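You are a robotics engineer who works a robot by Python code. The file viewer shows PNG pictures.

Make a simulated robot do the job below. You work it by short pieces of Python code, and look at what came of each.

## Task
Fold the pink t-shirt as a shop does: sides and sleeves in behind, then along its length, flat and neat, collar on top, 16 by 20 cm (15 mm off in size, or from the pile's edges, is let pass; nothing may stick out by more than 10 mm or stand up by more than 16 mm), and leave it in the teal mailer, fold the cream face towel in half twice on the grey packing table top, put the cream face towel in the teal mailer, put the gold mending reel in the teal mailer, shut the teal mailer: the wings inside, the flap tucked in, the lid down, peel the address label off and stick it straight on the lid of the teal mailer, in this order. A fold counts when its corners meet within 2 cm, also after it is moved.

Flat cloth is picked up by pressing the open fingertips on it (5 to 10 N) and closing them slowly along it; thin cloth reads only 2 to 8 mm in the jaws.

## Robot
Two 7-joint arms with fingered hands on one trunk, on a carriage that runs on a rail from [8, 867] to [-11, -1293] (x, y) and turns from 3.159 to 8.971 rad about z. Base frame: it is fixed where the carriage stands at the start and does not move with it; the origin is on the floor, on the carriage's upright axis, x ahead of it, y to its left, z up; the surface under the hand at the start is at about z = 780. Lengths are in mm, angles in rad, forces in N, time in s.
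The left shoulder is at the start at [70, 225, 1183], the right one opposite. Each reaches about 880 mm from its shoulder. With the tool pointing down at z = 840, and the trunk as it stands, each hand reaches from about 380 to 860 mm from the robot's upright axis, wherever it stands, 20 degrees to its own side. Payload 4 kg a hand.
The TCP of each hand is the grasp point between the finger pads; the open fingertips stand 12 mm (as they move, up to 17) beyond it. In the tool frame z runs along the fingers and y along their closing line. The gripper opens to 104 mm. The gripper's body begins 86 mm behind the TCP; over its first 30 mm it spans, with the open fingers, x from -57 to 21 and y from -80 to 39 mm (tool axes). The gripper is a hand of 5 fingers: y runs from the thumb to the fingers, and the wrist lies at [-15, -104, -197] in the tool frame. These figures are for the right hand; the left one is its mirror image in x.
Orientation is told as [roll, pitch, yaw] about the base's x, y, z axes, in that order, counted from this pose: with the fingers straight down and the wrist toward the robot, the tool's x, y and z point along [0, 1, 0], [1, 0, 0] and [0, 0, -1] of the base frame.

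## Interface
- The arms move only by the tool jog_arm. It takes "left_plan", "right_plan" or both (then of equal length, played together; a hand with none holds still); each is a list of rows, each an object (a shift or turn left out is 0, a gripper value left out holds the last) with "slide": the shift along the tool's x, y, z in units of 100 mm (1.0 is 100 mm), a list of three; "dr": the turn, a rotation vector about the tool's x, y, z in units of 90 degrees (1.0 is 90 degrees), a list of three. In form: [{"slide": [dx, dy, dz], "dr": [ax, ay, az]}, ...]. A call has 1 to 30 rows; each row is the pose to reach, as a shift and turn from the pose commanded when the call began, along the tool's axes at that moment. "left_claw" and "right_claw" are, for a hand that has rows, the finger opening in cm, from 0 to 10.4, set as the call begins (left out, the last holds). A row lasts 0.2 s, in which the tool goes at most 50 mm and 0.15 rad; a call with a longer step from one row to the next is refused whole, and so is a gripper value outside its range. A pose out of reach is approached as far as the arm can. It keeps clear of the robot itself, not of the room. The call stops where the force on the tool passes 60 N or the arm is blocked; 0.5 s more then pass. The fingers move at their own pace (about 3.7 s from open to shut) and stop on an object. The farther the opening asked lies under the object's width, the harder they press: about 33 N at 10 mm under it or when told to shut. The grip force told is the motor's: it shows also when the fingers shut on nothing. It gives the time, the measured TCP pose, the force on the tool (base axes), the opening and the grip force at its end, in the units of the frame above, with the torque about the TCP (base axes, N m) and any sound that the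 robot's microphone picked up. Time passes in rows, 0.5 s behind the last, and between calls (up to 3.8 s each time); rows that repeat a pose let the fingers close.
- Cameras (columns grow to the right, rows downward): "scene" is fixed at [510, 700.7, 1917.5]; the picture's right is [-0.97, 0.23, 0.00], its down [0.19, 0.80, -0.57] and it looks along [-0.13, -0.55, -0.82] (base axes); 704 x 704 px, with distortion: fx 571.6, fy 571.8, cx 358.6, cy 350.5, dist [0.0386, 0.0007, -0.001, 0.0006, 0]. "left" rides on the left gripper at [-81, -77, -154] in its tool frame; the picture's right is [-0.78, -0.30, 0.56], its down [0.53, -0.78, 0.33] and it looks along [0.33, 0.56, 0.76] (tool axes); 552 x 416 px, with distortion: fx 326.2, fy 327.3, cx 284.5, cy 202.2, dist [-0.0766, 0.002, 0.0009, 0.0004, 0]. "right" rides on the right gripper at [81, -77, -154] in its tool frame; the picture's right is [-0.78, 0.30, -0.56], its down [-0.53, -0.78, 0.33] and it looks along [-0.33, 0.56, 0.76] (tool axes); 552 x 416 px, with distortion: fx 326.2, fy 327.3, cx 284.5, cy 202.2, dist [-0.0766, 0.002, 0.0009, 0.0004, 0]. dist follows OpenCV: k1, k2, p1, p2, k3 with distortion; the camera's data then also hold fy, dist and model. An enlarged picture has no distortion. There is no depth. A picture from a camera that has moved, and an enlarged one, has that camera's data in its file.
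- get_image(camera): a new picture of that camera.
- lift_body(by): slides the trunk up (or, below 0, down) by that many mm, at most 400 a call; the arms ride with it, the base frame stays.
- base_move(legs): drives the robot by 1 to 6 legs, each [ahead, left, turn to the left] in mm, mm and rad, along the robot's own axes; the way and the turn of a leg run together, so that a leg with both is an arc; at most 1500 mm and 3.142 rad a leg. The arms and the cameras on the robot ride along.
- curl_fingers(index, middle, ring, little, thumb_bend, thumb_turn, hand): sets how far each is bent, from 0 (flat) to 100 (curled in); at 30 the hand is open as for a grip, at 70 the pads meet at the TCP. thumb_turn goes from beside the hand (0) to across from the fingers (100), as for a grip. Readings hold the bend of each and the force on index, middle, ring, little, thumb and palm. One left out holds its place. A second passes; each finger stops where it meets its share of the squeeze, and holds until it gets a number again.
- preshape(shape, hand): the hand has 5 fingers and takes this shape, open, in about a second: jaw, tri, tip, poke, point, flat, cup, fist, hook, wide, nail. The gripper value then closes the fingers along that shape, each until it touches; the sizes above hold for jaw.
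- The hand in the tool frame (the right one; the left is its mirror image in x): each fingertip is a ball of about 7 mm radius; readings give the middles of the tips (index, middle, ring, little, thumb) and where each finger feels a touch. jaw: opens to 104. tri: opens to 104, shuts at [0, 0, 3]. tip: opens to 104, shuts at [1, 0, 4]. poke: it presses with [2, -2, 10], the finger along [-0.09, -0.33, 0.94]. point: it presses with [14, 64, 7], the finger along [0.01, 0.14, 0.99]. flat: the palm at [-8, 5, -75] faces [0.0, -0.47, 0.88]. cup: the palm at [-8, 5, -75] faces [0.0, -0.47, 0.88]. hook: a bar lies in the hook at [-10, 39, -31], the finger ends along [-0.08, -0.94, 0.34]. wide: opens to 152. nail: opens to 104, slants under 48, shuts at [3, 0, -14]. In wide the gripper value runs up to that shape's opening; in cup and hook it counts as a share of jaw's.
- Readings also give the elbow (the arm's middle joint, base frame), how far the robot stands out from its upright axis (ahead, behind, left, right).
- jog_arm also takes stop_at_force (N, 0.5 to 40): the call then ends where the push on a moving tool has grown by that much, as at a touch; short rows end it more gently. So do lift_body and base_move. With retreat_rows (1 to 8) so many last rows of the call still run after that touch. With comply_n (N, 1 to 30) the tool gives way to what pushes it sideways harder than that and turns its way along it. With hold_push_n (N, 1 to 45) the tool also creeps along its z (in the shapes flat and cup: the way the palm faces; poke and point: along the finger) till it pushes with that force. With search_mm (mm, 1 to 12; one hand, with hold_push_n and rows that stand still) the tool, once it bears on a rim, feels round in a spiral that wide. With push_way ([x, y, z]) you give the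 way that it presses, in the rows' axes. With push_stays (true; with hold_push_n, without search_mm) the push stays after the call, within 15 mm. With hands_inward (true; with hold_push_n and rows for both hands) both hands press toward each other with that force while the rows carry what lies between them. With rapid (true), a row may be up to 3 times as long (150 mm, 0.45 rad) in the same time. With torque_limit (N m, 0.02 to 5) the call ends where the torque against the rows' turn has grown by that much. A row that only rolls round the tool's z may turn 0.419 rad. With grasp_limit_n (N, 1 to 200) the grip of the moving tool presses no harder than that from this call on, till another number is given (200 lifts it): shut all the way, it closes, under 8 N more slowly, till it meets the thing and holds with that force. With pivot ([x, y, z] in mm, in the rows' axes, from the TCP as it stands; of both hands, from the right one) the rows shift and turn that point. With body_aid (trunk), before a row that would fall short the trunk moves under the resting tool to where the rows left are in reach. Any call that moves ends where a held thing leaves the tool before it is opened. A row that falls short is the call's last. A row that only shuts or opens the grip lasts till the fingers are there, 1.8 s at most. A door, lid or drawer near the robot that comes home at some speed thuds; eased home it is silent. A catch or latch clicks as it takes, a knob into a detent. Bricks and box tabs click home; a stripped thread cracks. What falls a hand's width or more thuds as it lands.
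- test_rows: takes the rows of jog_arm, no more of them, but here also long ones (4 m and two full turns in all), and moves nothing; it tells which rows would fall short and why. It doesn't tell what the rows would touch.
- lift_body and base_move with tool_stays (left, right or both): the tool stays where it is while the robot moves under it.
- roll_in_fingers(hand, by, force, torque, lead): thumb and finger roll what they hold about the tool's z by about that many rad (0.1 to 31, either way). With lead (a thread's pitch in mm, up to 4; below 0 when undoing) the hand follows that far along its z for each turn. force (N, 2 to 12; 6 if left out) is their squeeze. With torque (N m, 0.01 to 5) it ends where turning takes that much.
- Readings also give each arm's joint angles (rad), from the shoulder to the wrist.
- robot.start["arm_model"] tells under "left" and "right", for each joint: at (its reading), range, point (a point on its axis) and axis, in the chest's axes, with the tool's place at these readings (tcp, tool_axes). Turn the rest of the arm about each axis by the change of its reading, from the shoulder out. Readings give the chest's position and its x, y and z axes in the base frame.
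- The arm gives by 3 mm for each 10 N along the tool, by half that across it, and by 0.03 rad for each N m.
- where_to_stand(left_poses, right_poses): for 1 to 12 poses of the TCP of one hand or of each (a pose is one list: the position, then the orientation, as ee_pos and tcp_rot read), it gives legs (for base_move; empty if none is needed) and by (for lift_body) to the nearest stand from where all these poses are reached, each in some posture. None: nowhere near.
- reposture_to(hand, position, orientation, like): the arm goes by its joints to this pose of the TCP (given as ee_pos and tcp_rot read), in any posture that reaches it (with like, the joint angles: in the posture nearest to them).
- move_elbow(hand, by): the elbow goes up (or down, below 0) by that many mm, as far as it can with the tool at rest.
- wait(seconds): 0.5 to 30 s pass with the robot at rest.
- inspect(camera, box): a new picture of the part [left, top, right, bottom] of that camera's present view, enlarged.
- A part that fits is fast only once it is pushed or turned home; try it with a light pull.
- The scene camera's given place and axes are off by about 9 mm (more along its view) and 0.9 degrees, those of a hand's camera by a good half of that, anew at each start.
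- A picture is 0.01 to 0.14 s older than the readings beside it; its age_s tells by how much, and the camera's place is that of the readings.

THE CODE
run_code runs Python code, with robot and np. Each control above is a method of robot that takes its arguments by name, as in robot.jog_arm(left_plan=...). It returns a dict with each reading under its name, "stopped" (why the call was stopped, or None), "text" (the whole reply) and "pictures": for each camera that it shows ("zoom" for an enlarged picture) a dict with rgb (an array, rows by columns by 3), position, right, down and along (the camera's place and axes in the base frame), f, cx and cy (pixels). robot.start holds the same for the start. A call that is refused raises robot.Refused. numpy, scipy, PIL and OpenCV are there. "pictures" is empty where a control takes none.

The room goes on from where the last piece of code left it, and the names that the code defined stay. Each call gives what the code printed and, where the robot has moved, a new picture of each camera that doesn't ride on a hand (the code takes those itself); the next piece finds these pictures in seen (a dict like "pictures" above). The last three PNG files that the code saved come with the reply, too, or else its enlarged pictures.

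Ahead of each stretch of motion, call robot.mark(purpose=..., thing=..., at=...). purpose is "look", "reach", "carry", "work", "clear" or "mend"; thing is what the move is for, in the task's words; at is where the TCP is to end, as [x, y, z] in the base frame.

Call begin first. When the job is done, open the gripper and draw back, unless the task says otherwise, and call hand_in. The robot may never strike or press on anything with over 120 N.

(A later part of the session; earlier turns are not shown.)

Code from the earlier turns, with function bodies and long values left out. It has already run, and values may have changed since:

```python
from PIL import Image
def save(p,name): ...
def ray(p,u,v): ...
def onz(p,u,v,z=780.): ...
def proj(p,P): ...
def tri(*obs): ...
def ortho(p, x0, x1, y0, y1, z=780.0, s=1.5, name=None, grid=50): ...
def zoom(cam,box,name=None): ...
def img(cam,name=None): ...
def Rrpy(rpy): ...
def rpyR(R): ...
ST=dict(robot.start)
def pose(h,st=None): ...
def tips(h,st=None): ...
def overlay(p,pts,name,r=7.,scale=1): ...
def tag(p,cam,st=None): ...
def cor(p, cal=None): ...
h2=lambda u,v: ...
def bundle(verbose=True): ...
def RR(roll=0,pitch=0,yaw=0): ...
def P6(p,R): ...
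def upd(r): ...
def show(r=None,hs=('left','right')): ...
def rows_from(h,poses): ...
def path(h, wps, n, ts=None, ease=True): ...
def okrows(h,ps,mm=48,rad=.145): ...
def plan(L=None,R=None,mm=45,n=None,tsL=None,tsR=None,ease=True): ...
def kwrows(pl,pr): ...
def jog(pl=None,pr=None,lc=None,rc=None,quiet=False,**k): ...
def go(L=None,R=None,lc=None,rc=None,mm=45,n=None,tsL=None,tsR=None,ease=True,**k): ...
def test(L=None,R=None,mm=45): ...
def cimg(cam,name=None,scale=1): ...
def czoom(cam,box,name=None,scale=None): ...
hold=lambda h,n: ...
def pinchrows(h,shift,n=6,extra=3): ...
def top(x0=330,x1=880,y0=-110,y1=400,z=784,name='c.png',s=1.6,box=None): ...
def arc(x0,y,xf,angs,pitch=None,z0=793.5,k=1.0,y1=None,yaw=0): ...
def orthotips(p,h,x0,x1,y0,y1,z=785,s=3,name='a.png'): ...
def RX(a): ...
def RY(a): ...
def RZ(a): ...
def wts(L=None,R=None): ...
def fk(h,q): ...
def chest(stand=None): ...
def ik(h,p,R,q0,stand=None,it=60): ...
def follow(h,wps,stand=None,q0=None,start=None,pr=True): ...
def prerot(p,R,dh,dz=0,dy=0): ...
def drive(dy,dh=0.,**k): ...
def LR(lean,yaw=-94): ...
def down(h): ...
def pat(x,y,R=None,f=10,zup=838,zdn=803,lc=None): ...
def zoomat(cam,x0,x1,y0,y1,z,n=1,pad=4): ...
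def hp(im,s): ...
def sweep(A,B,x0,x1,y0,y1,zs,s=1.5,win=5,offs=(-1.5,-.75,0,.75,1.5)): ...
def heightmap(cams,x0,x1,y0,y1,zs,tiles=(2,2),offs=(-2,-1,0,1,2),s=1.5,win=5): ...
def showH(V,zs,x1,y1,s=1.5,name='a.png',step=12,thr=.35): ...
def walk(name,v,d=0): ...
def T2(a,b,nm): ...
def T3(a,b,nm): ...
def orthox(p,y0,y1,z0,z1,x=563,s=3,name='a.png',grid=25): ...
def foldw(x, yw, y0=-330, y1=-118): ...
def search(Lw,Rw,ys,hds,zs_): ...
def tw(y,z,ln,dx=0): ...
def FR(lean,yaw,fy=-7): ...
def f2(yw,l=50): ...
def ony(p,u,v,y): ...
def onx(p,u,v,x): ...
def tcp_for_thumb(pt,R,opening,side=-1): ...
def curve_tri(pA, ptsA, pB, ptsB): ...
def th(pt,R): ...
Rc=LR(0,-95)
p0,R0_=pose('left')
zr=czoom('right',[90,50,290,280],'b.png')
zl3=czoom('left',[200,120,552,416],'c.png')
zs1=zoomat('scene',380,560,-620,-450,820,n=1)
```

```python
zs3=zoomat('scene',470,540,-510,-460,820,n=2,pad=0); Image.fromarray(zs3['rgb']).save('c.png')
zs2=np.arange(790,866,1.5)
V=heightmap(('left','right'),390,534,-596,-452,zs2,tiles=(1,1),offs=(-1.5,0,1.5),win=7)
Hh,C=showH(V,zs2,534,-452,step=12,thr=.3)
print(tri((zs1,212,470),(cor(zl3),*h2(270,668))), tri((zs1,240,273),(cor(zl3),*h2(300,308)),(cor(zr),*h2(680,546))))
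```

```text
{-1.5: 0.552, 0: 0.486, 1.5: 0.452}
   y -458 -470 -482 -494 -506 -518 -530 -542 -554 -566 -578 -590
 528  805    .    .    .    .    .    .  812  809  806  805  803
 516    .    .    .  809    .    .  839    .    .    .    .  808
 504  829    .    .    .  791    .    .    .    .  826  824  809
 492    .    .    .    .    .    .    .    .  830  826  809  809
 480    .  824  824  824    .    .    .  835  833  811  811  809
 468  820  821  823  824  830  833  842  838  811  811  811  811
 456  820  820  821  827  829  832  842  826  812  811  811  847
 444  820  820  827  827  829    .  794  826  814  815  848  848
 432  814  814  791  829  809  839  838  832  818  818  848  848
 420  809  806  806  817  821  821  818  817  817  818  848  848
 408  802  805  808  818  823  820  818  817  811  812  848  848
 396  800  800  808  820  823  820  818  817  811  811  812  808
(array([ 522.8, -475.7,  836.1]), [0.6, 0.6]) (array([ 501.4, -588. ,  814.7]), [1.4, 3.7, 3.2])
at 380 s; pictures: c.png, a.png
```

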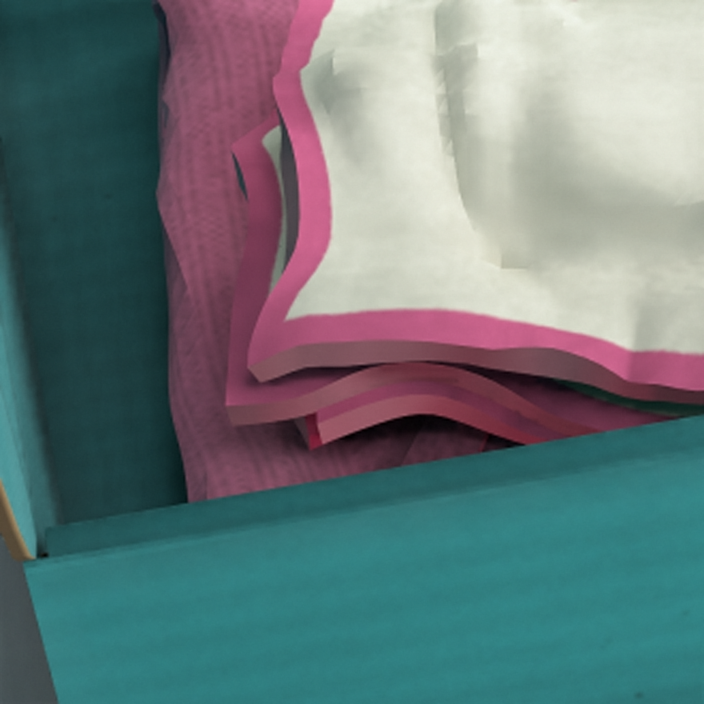

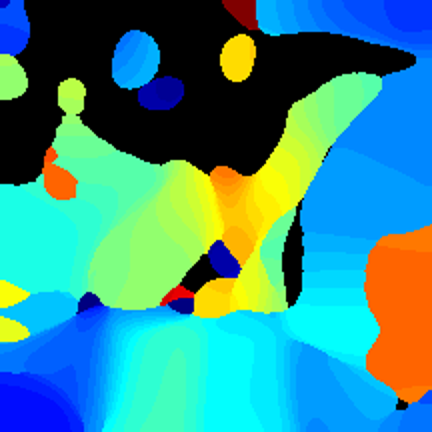

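```python
for nm,u,v in [('NB',249,362),('NT',228,406),('FT',317,412),('FB',310,447)]:
    print(nm,[onz(zs3,u,v,z).round(0).tolist() for z in (808,816,824,832)])
zl4=czoom('left',[240,330,552,416],'b.png')
zr4=czoom('right',[130,80,250,140],'a.png')
```

```text
NB [[523.0, -505.0, 808.0], [523.0, -496.0, 816.0], [523.0, -487.0, 824.0], [523.0, -479.0, 832.0]]
NT [[528.0, -495.0, 808.0], [528.0, -486.0, 816.0], [528.0, -478.0, 824.0], [528.0, -469.0, 832.0]]
FT [[514.0, -490.0, 808.0], [514.0, -481.0, 816.0], [514.0, -473.0, 824.0], [513.0, -464.0, 832.0]]
FB [[516.0, -482.0, 808.0], [516.0, -473.0, 816.0], [516.0, -465.0, 824.0], [516.0, -456.0, 832.0]]
at 380 s; pictures: b.png, a.png
```

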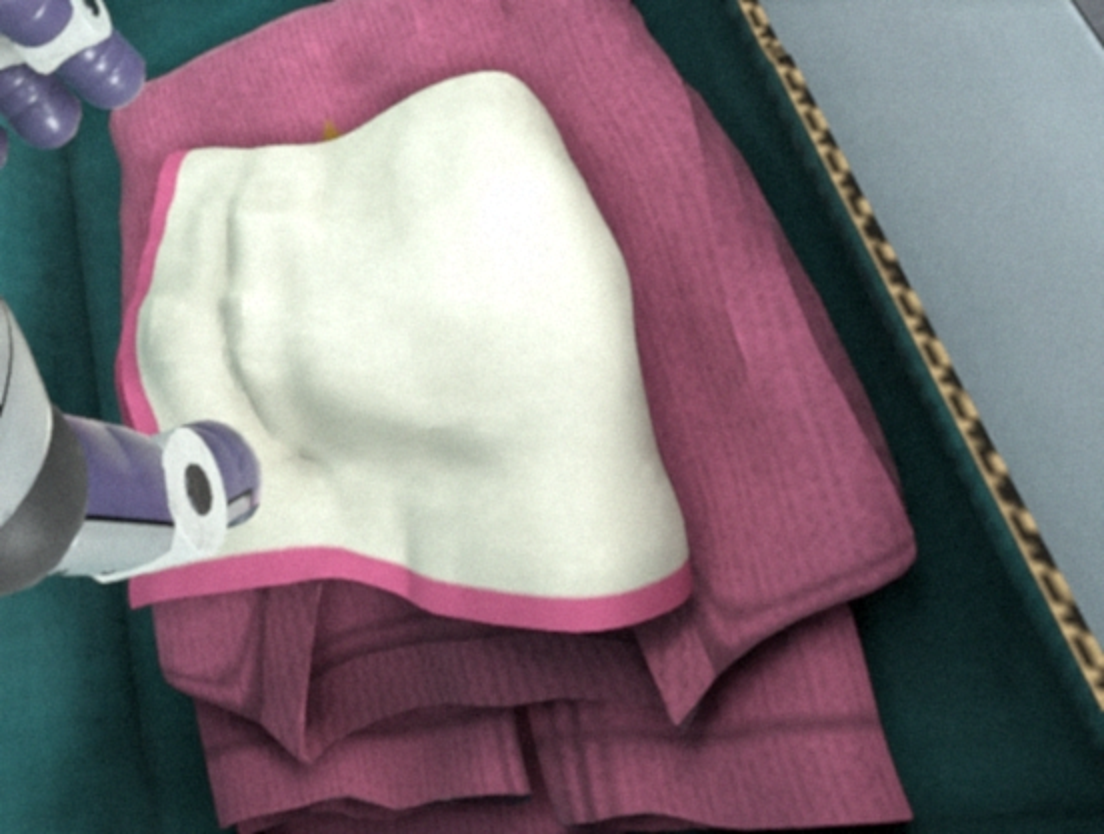

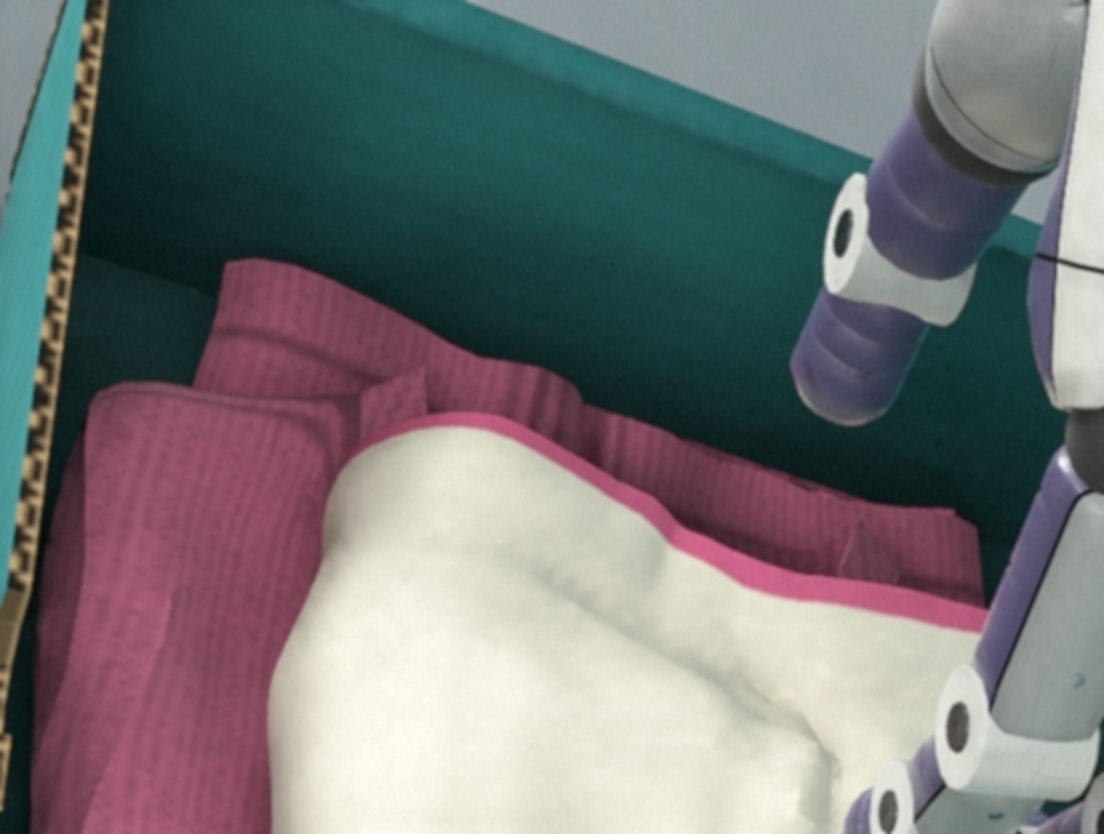

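```python
for nm,a,b in [('near collar',(681,724),(424,369)),('far collar',(305,765),(860,520)),('near hem',(912,820),(226,263)),('far hem',(222,826),(955,512)),('near shoulder',(912,562),(92,402)),('near collar base',(712,680),(362,394)),('hem mid',(528,793),(578,395))]:
    print(nm,tri((cor(zl4),*h2(*a)),(cor(zr4),*h2(*b))))
ortho(cor(zr),340,580,-700,-400,z=800,s=3,name='c.png',grid=20);
zs2=np.arange(782,850,1.5)
V=heightmap(('left','right'),366,438,-625,-421,zs2,tiles=(1,2),offs=(-1.5,0,1.5))
Hh,C=showH(V,zs2,438,-421,step=12,thr=.3)
```

```text
near collar (array([ 423.8, -438.2,  802.9]), [0.4, 0.4])
far collar (array([ 506.9, -438.6,  799.3]), [0.6, 0.6])
near hem (array([ 393.1, -418.5,  789.3]), [0.6, 0.6])
far hem (array([ 528.4, -429.4,  800.3]), [2.5, 2.5])
near shoulder (array([ 374.6, -457.8,  793.5]), [1.2, 1.2])
near collar base (array([ 415.5, -444.2,  798.9]), [1.1, 1.1])
hem mid (array([ 455.1, -429.5,  799. ]), [3.3, 3.3])
{-1.5: 0.73, 0: 0.659, 1.5: 0.612}
   y -427 -439 -451 -463 -475 -487 -499 -511 -523 -535 -547 -559 -571 -583 -595 -607 -619
 432  794  849  836  815  822  828  782  782  839  834  833  818  818  848  848  795  795
 420  797  782  836  807  804  809  819  821  819  819  812  818  818  849  849  794  794
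 408  798  800  800  801  803  810  819  822  818  818  813  810  813  848  848  794  794
 396  791  794  800  800  801  810  821  822  818  818  815  809  810  807  807  795  795
 384  794  798  800  800  803  804  806  806  800  803  798  798  798  800  798  797  795
 372    .    .    .  800  806  822  828  830  800  801  798  798  798  815    .  849  849
at 380 s; pictures: c.png, a.png
```

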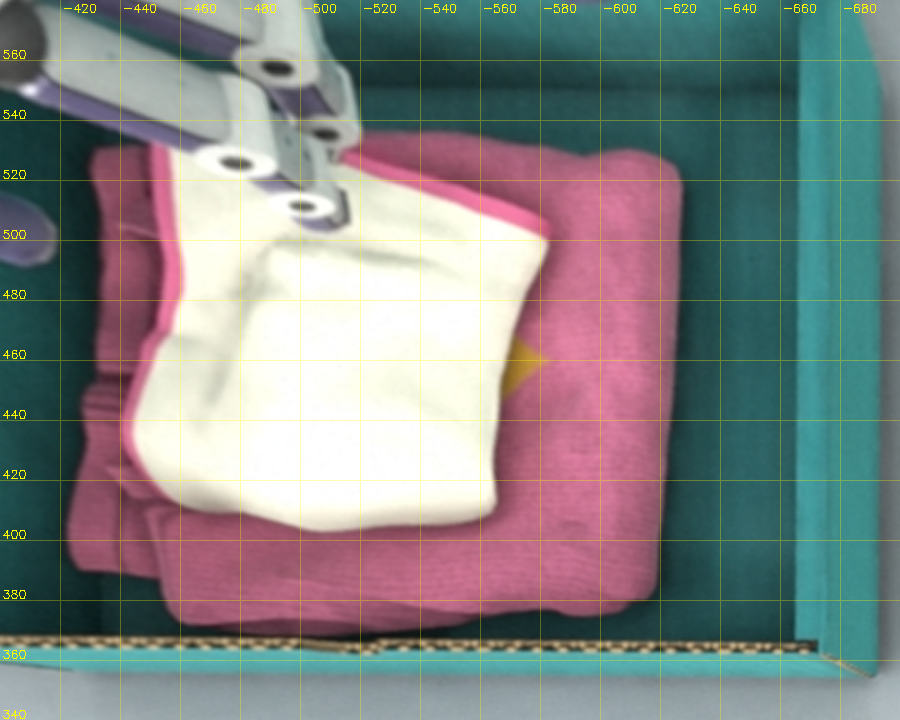

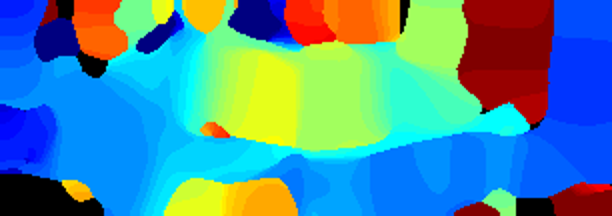

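```python
robot.mark(purpose='mend',thing='cream face towel',at=[478,-520,826])
Rc=LR(0,-92)
go([((474,-540,885),LR(0,-88)),((478,-541,862),Rc)],lc=4,n=11,quiet=True)
go([((478,-535,850),Rc),((478,-522,831),Rc)],n=7)
zr=czoom('right',[90,50,290,280],'b.png')
zl3=czoom('left',[200,120,552,416],'c.png')
zs1=zoomat('scene',380,560,-620,-450,820,n=1); Image.fromarray(zs1['rgb']).save('a.png')
```

```text
left [ 478.2 -521.8  831. ] [ -0.1   0.2 -92. ] F [-0.3, -0.8, 1.0] open 3.6 grip 0.2 ff [0.0, 0.1, 0.0, 0.0, 0.0, 0.0] elbow [293.0, -174.0, 1067.0]
at 386 s; pictures: scene, b.png, c.png, a.png
```

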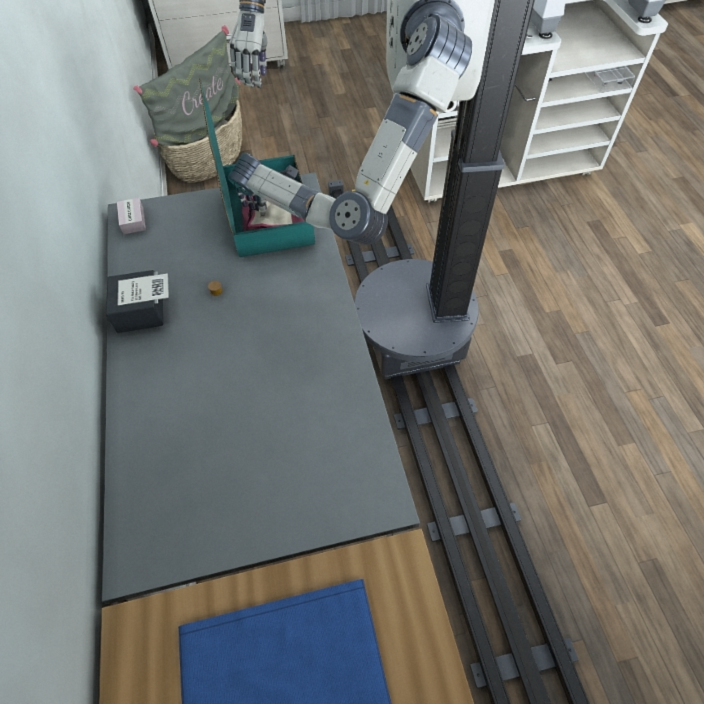

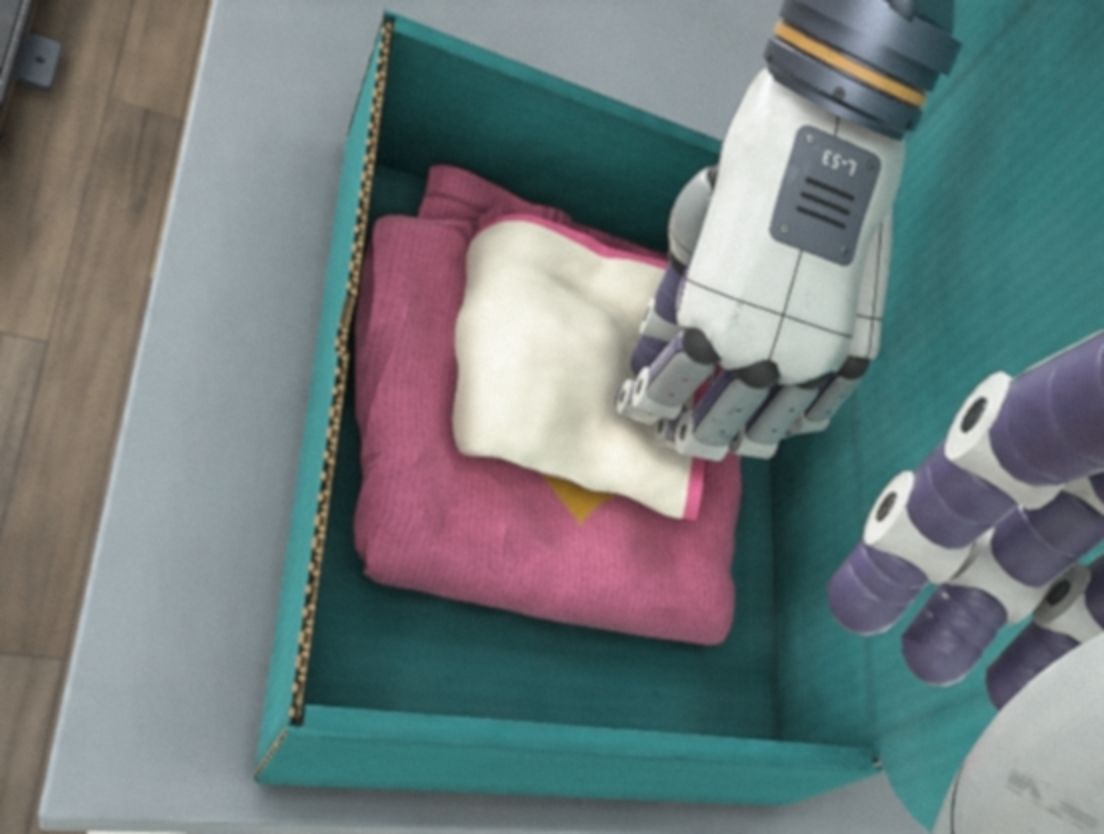

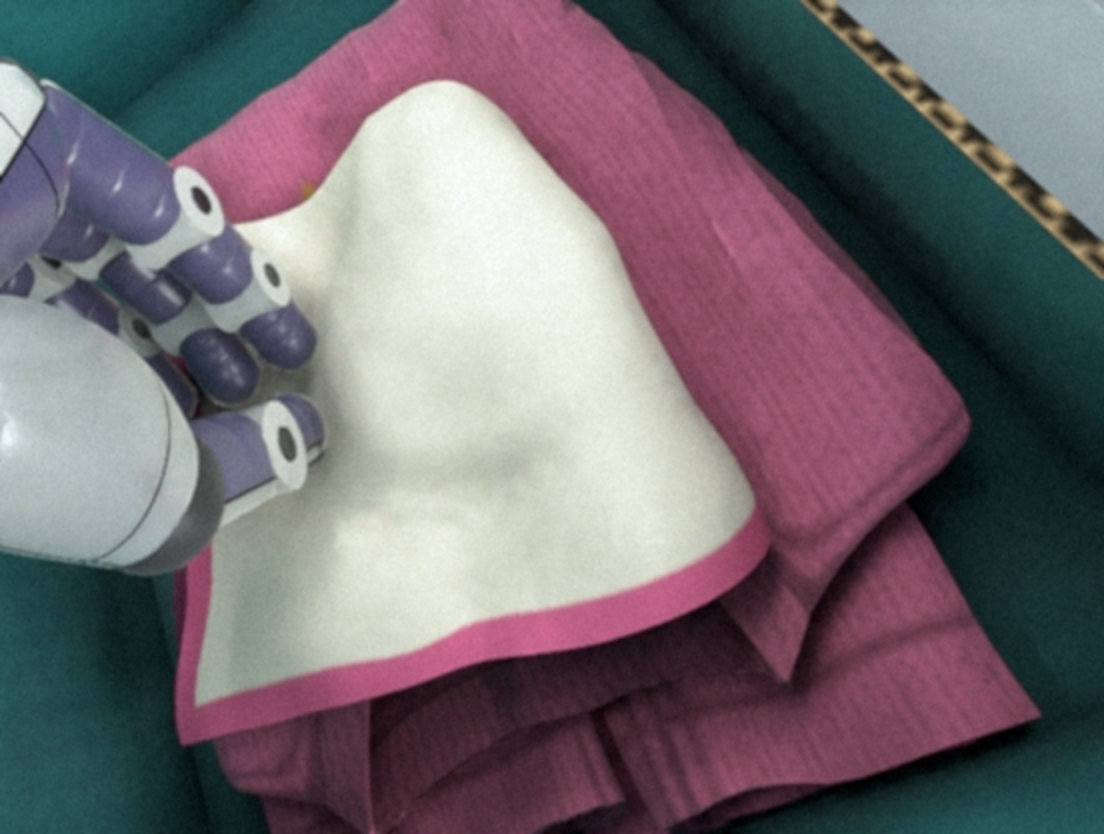

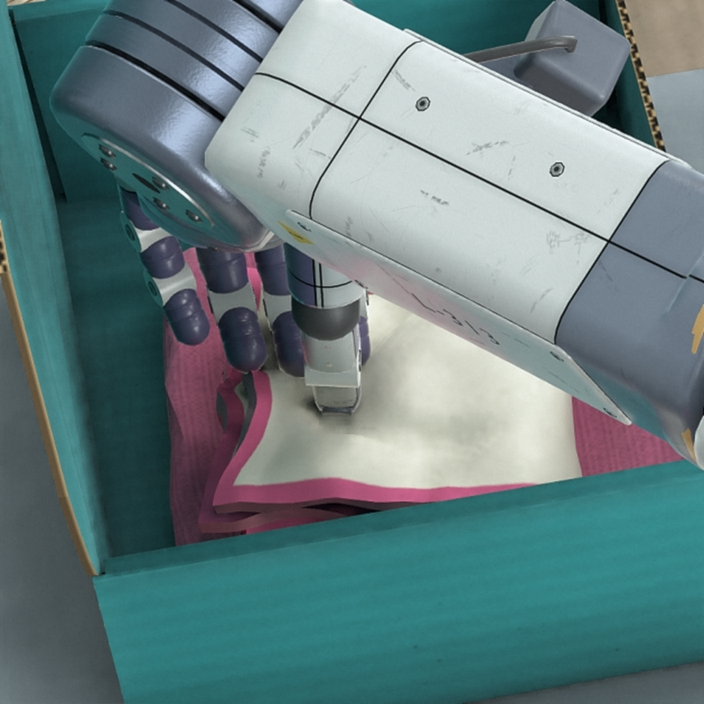

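```python
zs3=zoomat('scene',480,540,-540,-470,820,n=2,pad=0); Image.fromarray(zs3['rgb']).save('c.png')
zr4=czoom('right',[150,130,250,205],'a.png')
```

```text
at 386 s; pictures: c.png, a.png
```

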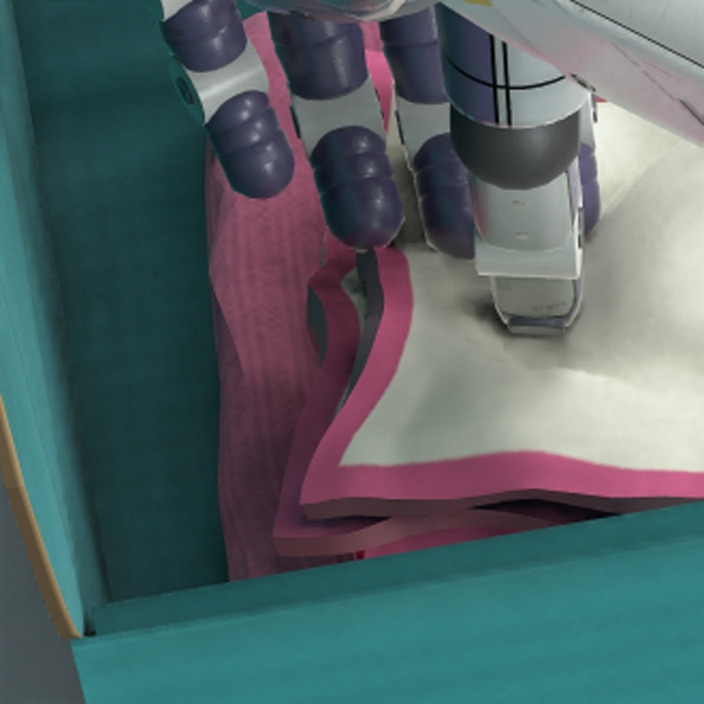

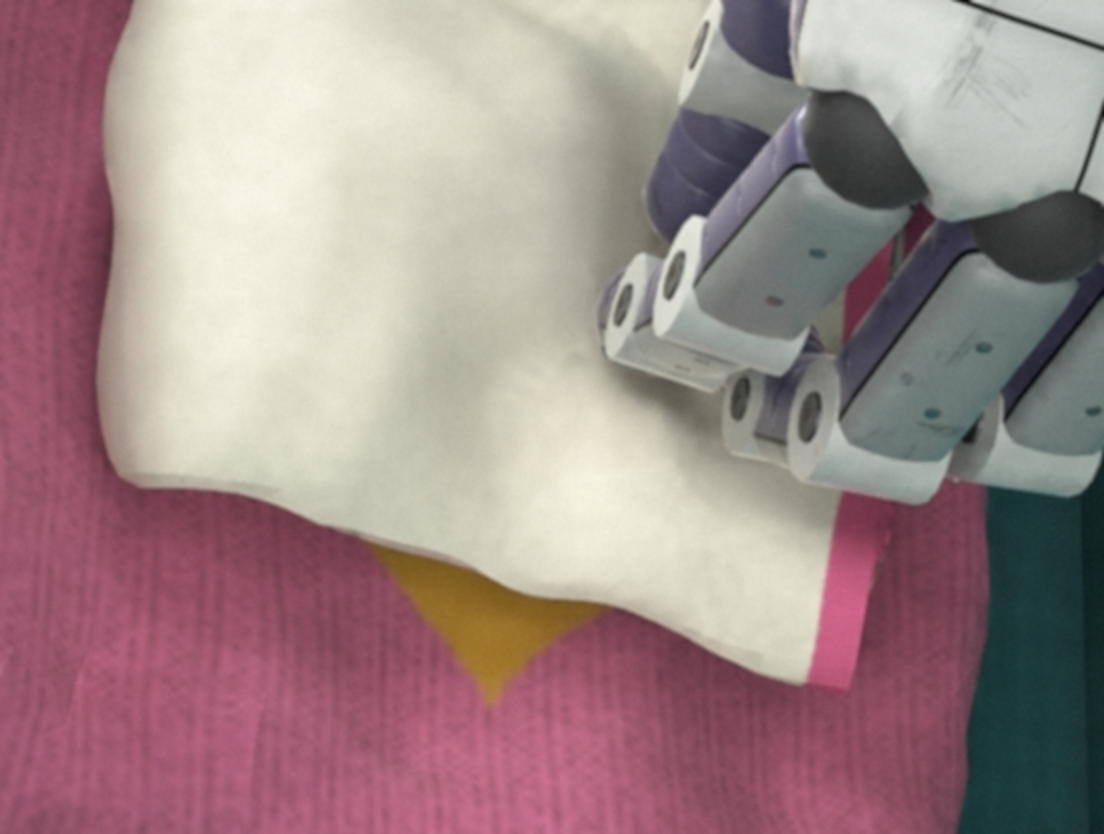

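```python
go([((478,-517,824),Rc)],n=4)
go([((478,-517,850),Rc),((470,-545,900),LR(0,-60)),((452,-590,905),LR(0,-20))],n=12,lc=30)
zr=czoom('right',[90,50,290,280],'b.png')
zl3=cimg('left','c.png',2)
zs1=zoomat('scene',380,560,-620,-450,820,n=1); Image.fromarray(zs1['rgb']).save('a.png')
```

```text
left [ 477.8 -517.4  825. ] [  0.4  -0.4 -92.1] F [0.2, -1.4, 2.5] open 3.9 grip 0.1 ff [0.1, 0.0, 0.1, 0.0, 0.0, 0.0] elbow [289.0, -171.0, 1065.0]
left [ 452.5 -590.   903.7] [  0.1   0.1 -19.8] F [-0.3, 0.0, -0.1] open 30.2 grip 0.1 ff [0.0, 0.0, 0.1, 0.0, 0.1, 0.0] elbow [241.0, -261.0, 1000.0]
at 390 s; pictures: scene, b.png, c.png, a.png
```

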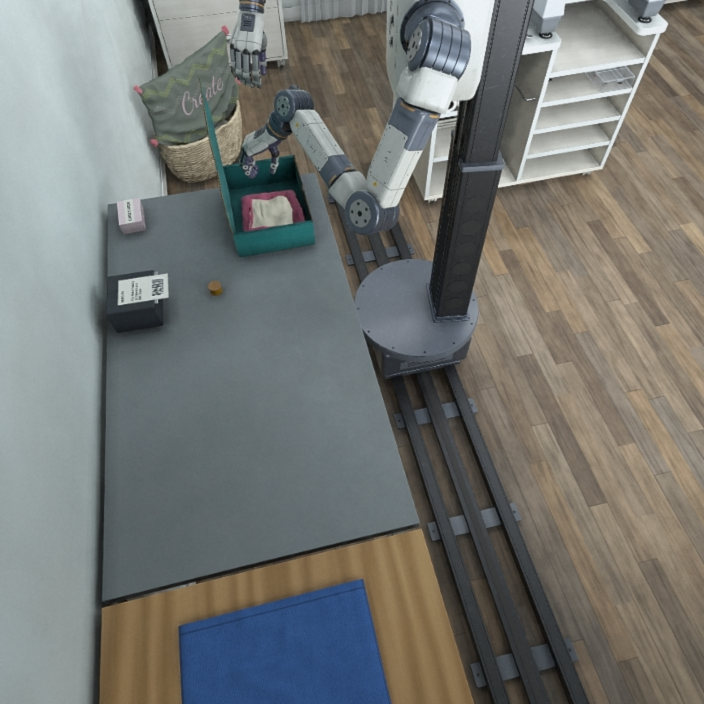

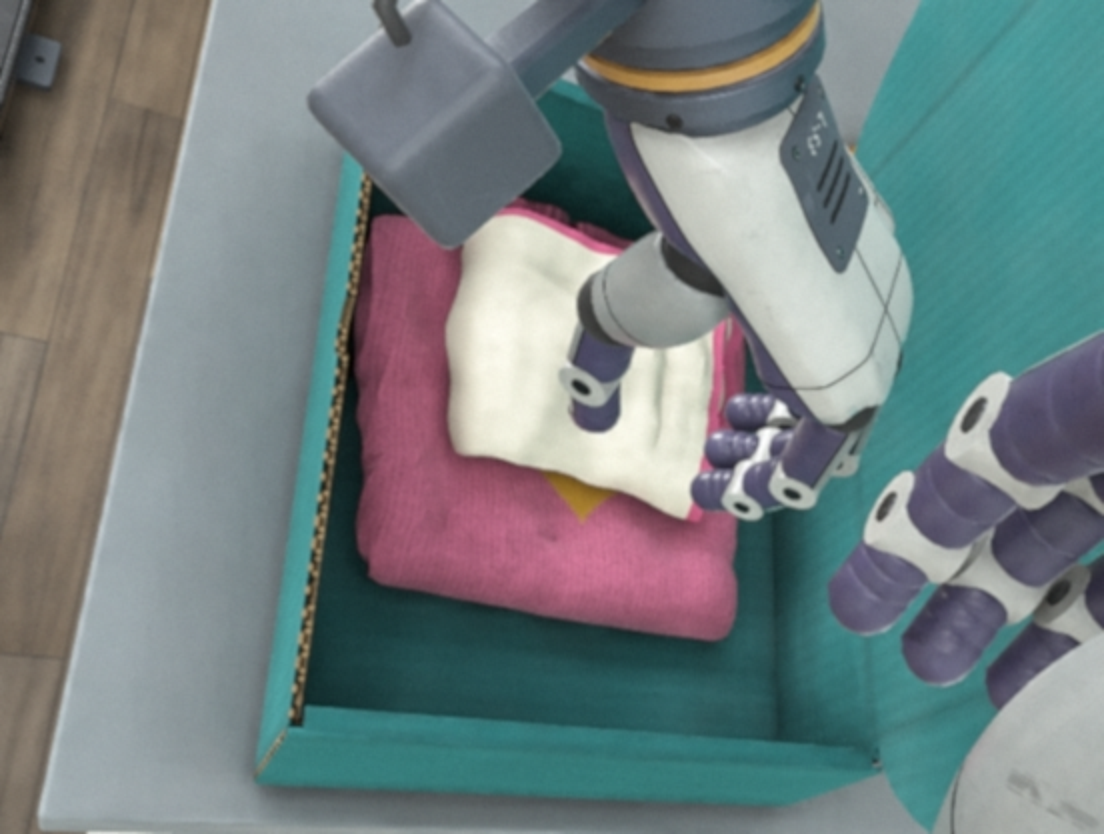

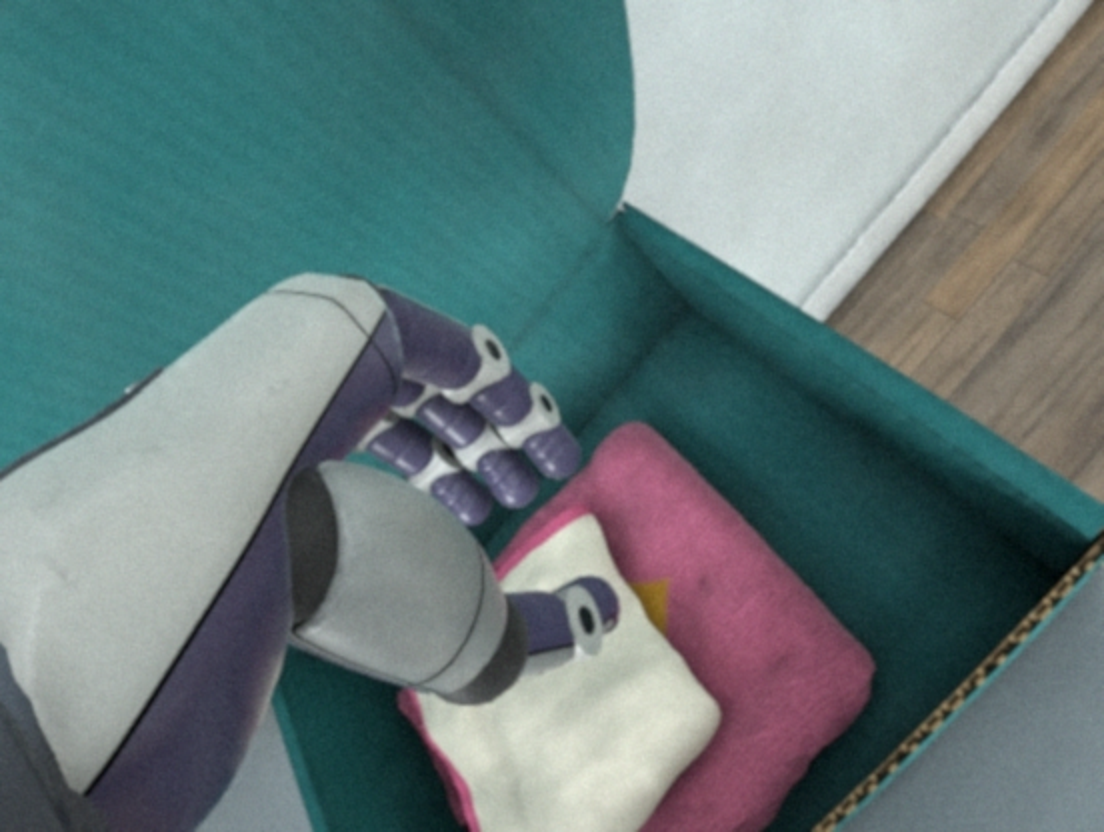

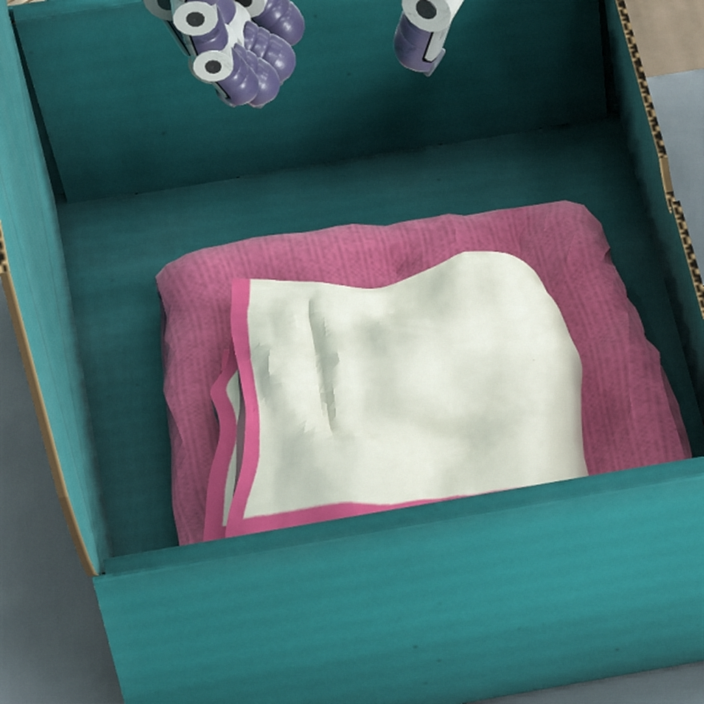

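```python
zr4=czoom('right',[150,150,250,215],'a.png')
zl4=czoom('left',[250,230,400,416],'b.png')
V=heightmap(('left','right'),366,534,-625,-481,zs2,tiles=(2,2),offs=(-1.5,0,1.5))
Hh,C=showH(V,zs2,534,-481,step=12,thr=.3,name='c.png')
```

```text
{-1.5: 0.588, 0: 0.568, 1.5: 0.482}
   y -487 -499 -511 -523 -535 -547 -559 -571 -583 -595 -607 -619
 528    .    .    .    .  837  843  804  801  798  800  782  782
 516    .    .    .    .    .    .  842  798  800  804  782  782
 504    .    .    .    .  827  824  795  801  803  803  782  782
 492    .  816  827    .    .  818  798  800  798  801  782  782
 480    .    .    .    .    .    .  800  800  798  801  782  782
 468    .    .    .    .    .    .  798  800  795  798  782  782
 456    .  803    .    .    .  782  801  801  792  797  782  782
 444  804  800  798  798  810  813  804  804  794  797  782  782
 432  809  791  803  812  815  818  806  806  795  797  782  782
 420  785  788  800  810  815  819  804  804  794  797  782  782
 408    .  786  804  821  831  842  801  803  795  797  782  782
 396    .    .    .  812  828  842  849  849  800  786  782  782
 384    .    .    .    .  800  807  804  809  813  819  792  785
 372    .    .    .    .  818  806  803  815  815  819  813    .
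at 390 s; pictures: a.png, b.png, c.png
```

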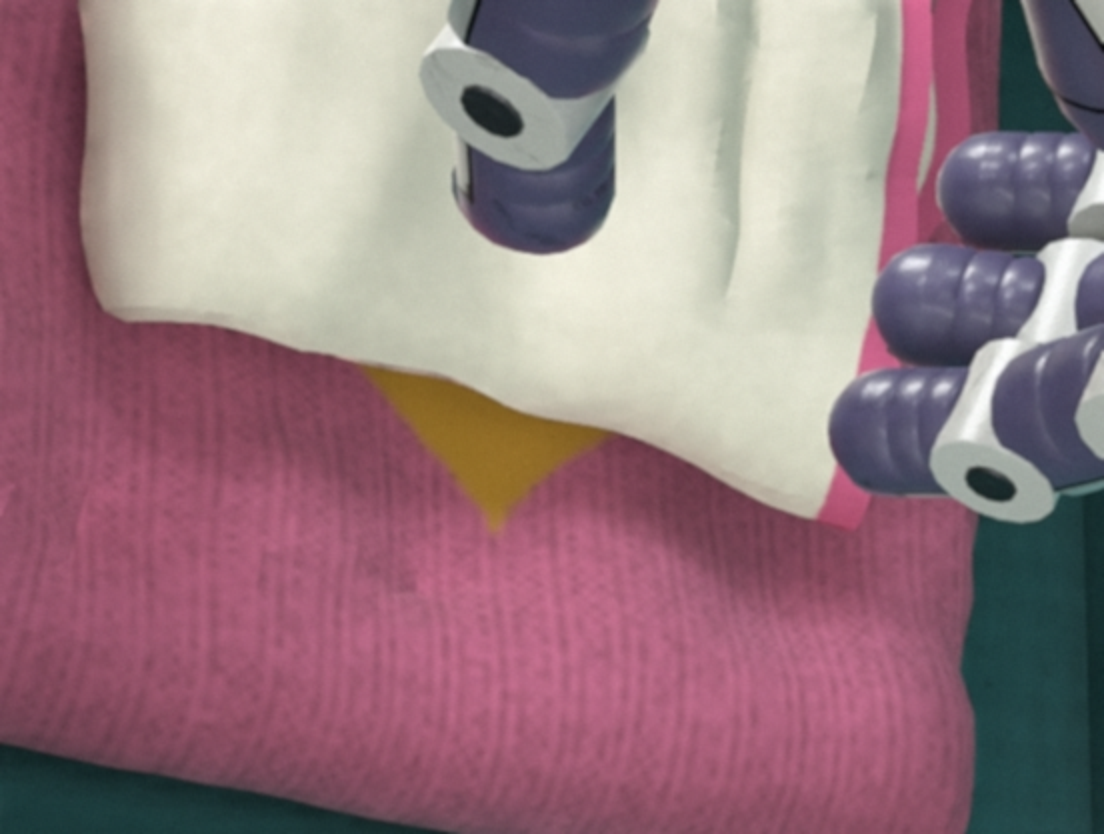

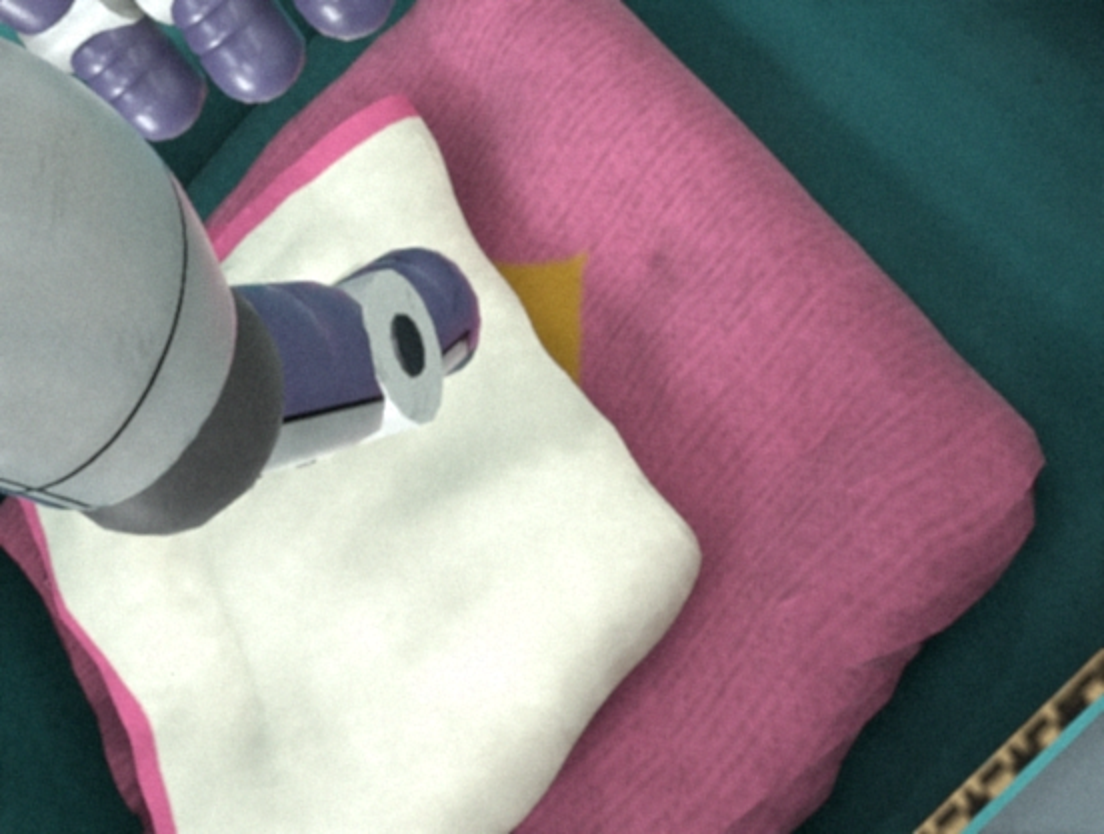

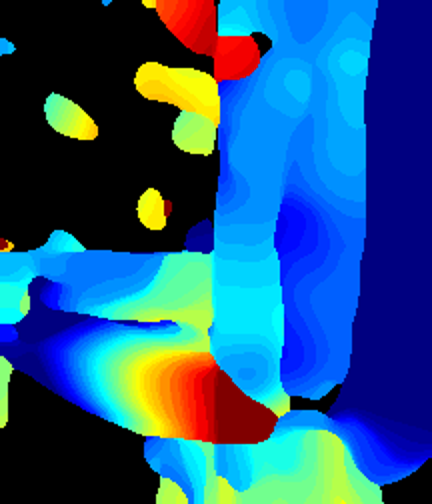

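```python
print(tri((zs1,232,279),(cor(zr4),*h2(858,526)),(cor(zl4),*h2(400,97))))
robot.mark(purpose='look',thing='cream face towel',at=[462,-560,885])
Lw=[((462,-560,885),LR(45,-5))]
t=test(Lw)
if 'every row' in t['text']:
    go(Lw)
    zl3=cimg('left','c.png',2)
    uv,_=proj(cor(zl3),[(410,-555,810),(520,-575,815),(520,-500,815)]); print(uv)
    b=[max(0,uv[:,0].min()-25),max(0,uv[:,1].min()-25),min(552,uv[:,0].max()+25),min(416,uv[:,1].max()+25)]
    zl5=czoom('left',b,'b.png')
```

```text
(array([ 503.8, -578.5,  822. ]), [0.5, 1.7, 1.9])
8 every row is in reach
left fingertips at the last pose, as now bent (base frame): [[484.0, -562.0, 876.0], [485.0, -551.0, 889.0], [488.0, -542.0, 902.0], [490.0, -540.0, 922.0], [440.0, -556.0, 884.0]]
left [ 461.9 -559.6  884.8] [44.9  3.8 -3.5] F [1.3, 0.3, 0.2] open 30.2 grip 0.1 ff [0.1, 0.0, 0.0, 0.0, 0.0, 0.1] elbow [258.0, -380.0, 1007.0]
[[430.6 307.9]
 [344.1 157.9]
 [320.6 222.4]]
at 392 s; pictures: scene, c.png, b.png
```

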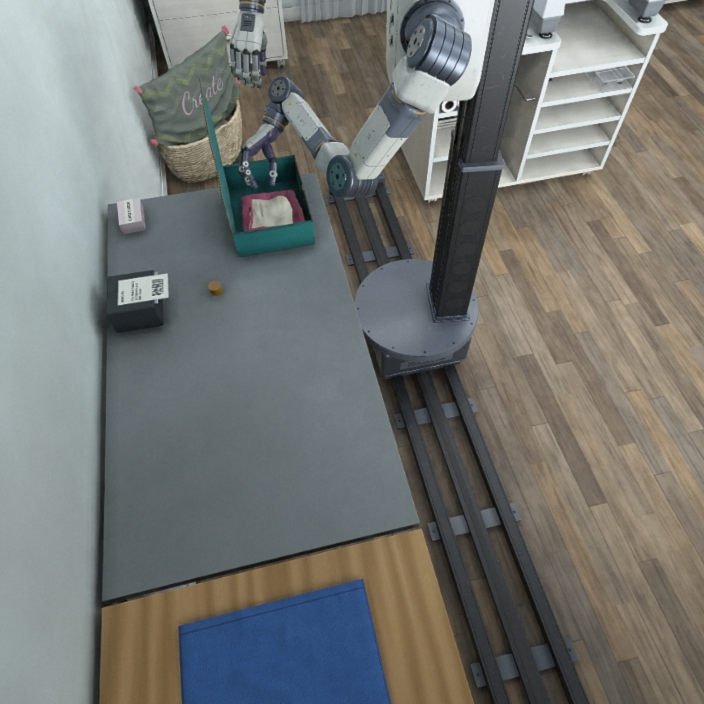

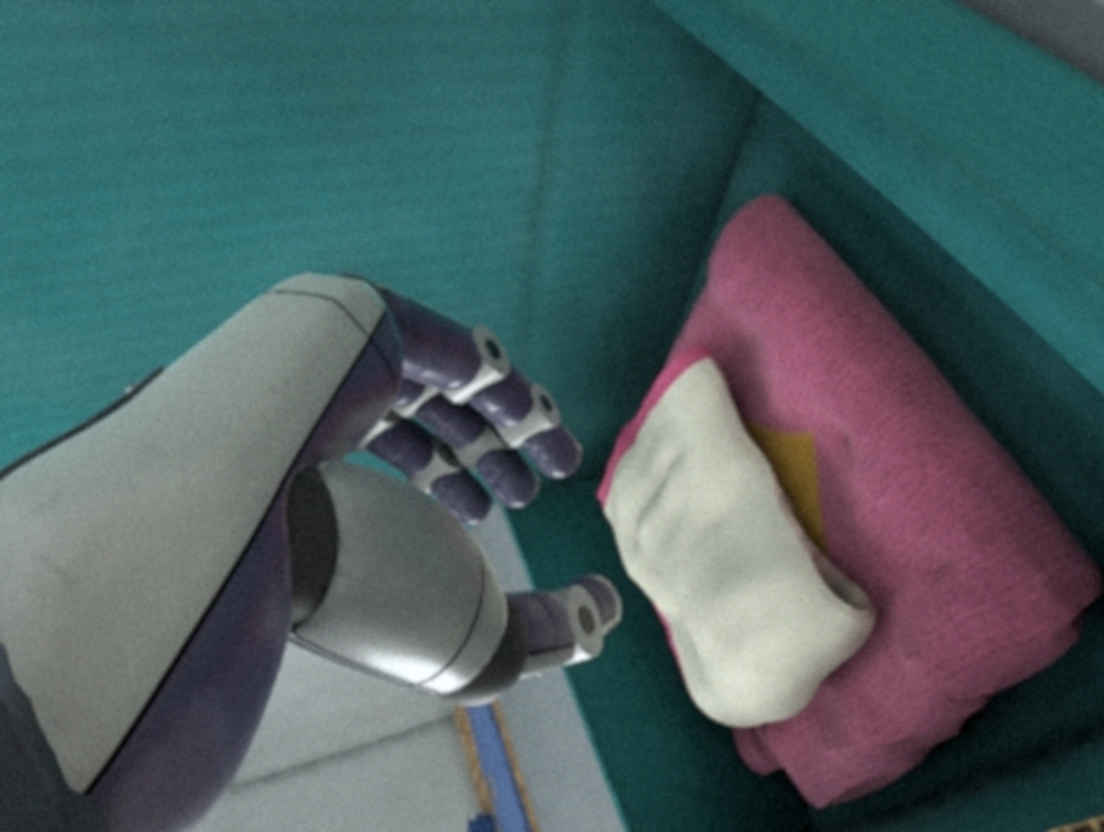

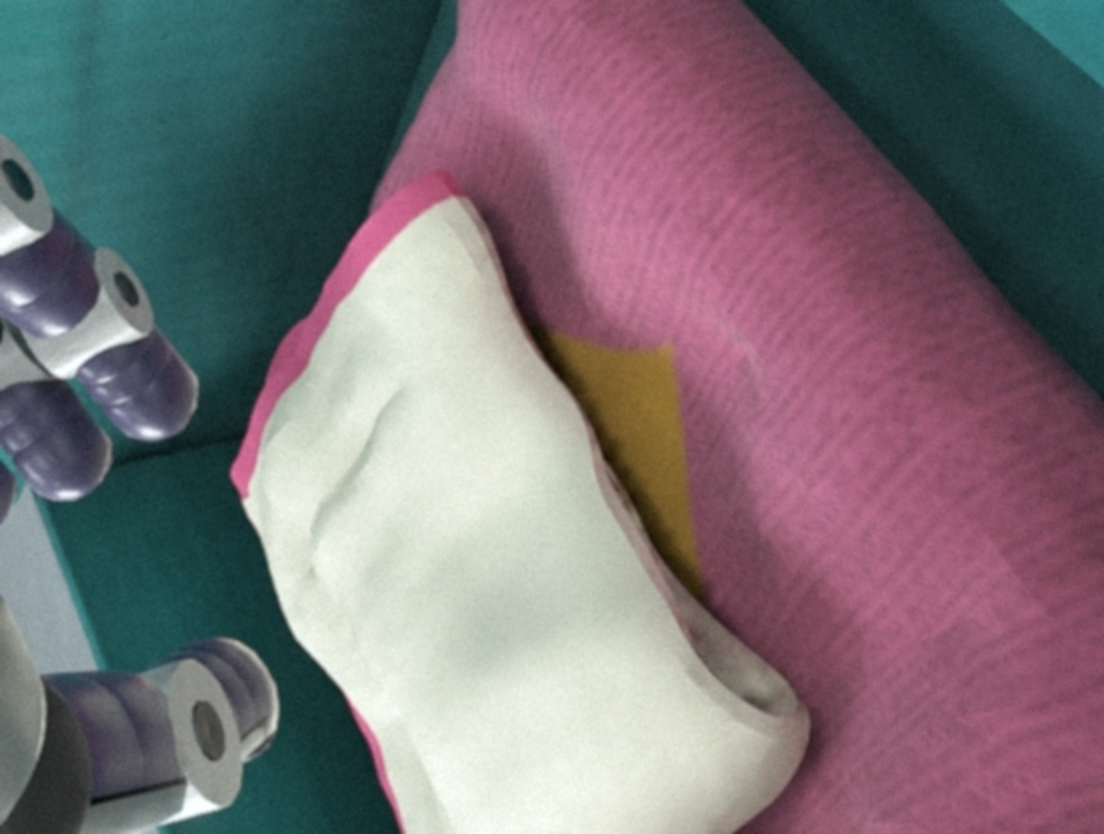

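```python
robot.mark(purpose='look',thing='cream face towel',at=[488,-505,885])
Lw=[((465,-540,900),LR(10,-45)),((488,-505,885),LR(-38,-88))]
t=test(Lw)
if 'every row' in t['text']:
    go(Lw,lc=8)
    zl3=cimg('left','c.png',2)
    uv,_=proj(cor(zl3),[(410,-450,815),(535,-450,815),(520,-500,830)]); print(uv)
    b=[max(0,uv[:,0].min()-25),max(0,uv[:,1].min()-25),min(552,uv[:,0].max()+25),min(416,uv[:,1].max()+25)]
    zl5=czoom('left',b,'b.png')
    zr=czoom('right',[90,50,290,280],'a.png')
```

```text
18 every row is in reach
left fingertips at the last pose, as now bent (base frame): [[483.0, -525.0, 896.0], [500.0, -524.0, 896.0], [516.0, -523.0, 899.0], [532.0, -516.0, 909.0], [488.0, -489.0, 869.0]]
left [ 488.7 -505.6  885.1] [ -1.5 -38.1 -87.5] F [-0.6, -0.5, -0.3] open 7.9 grip 0.0 ff [0.0, 0.0, 0.0, 0.0, 0.1, 0.0] elbow [215.0, -164.0, 1026.0]
[[512.8 372.7]
 [277.5 447.4]
 [292.7 348.7]]
at 397 s; pictures: scene, c.png, b.png, a.png
```

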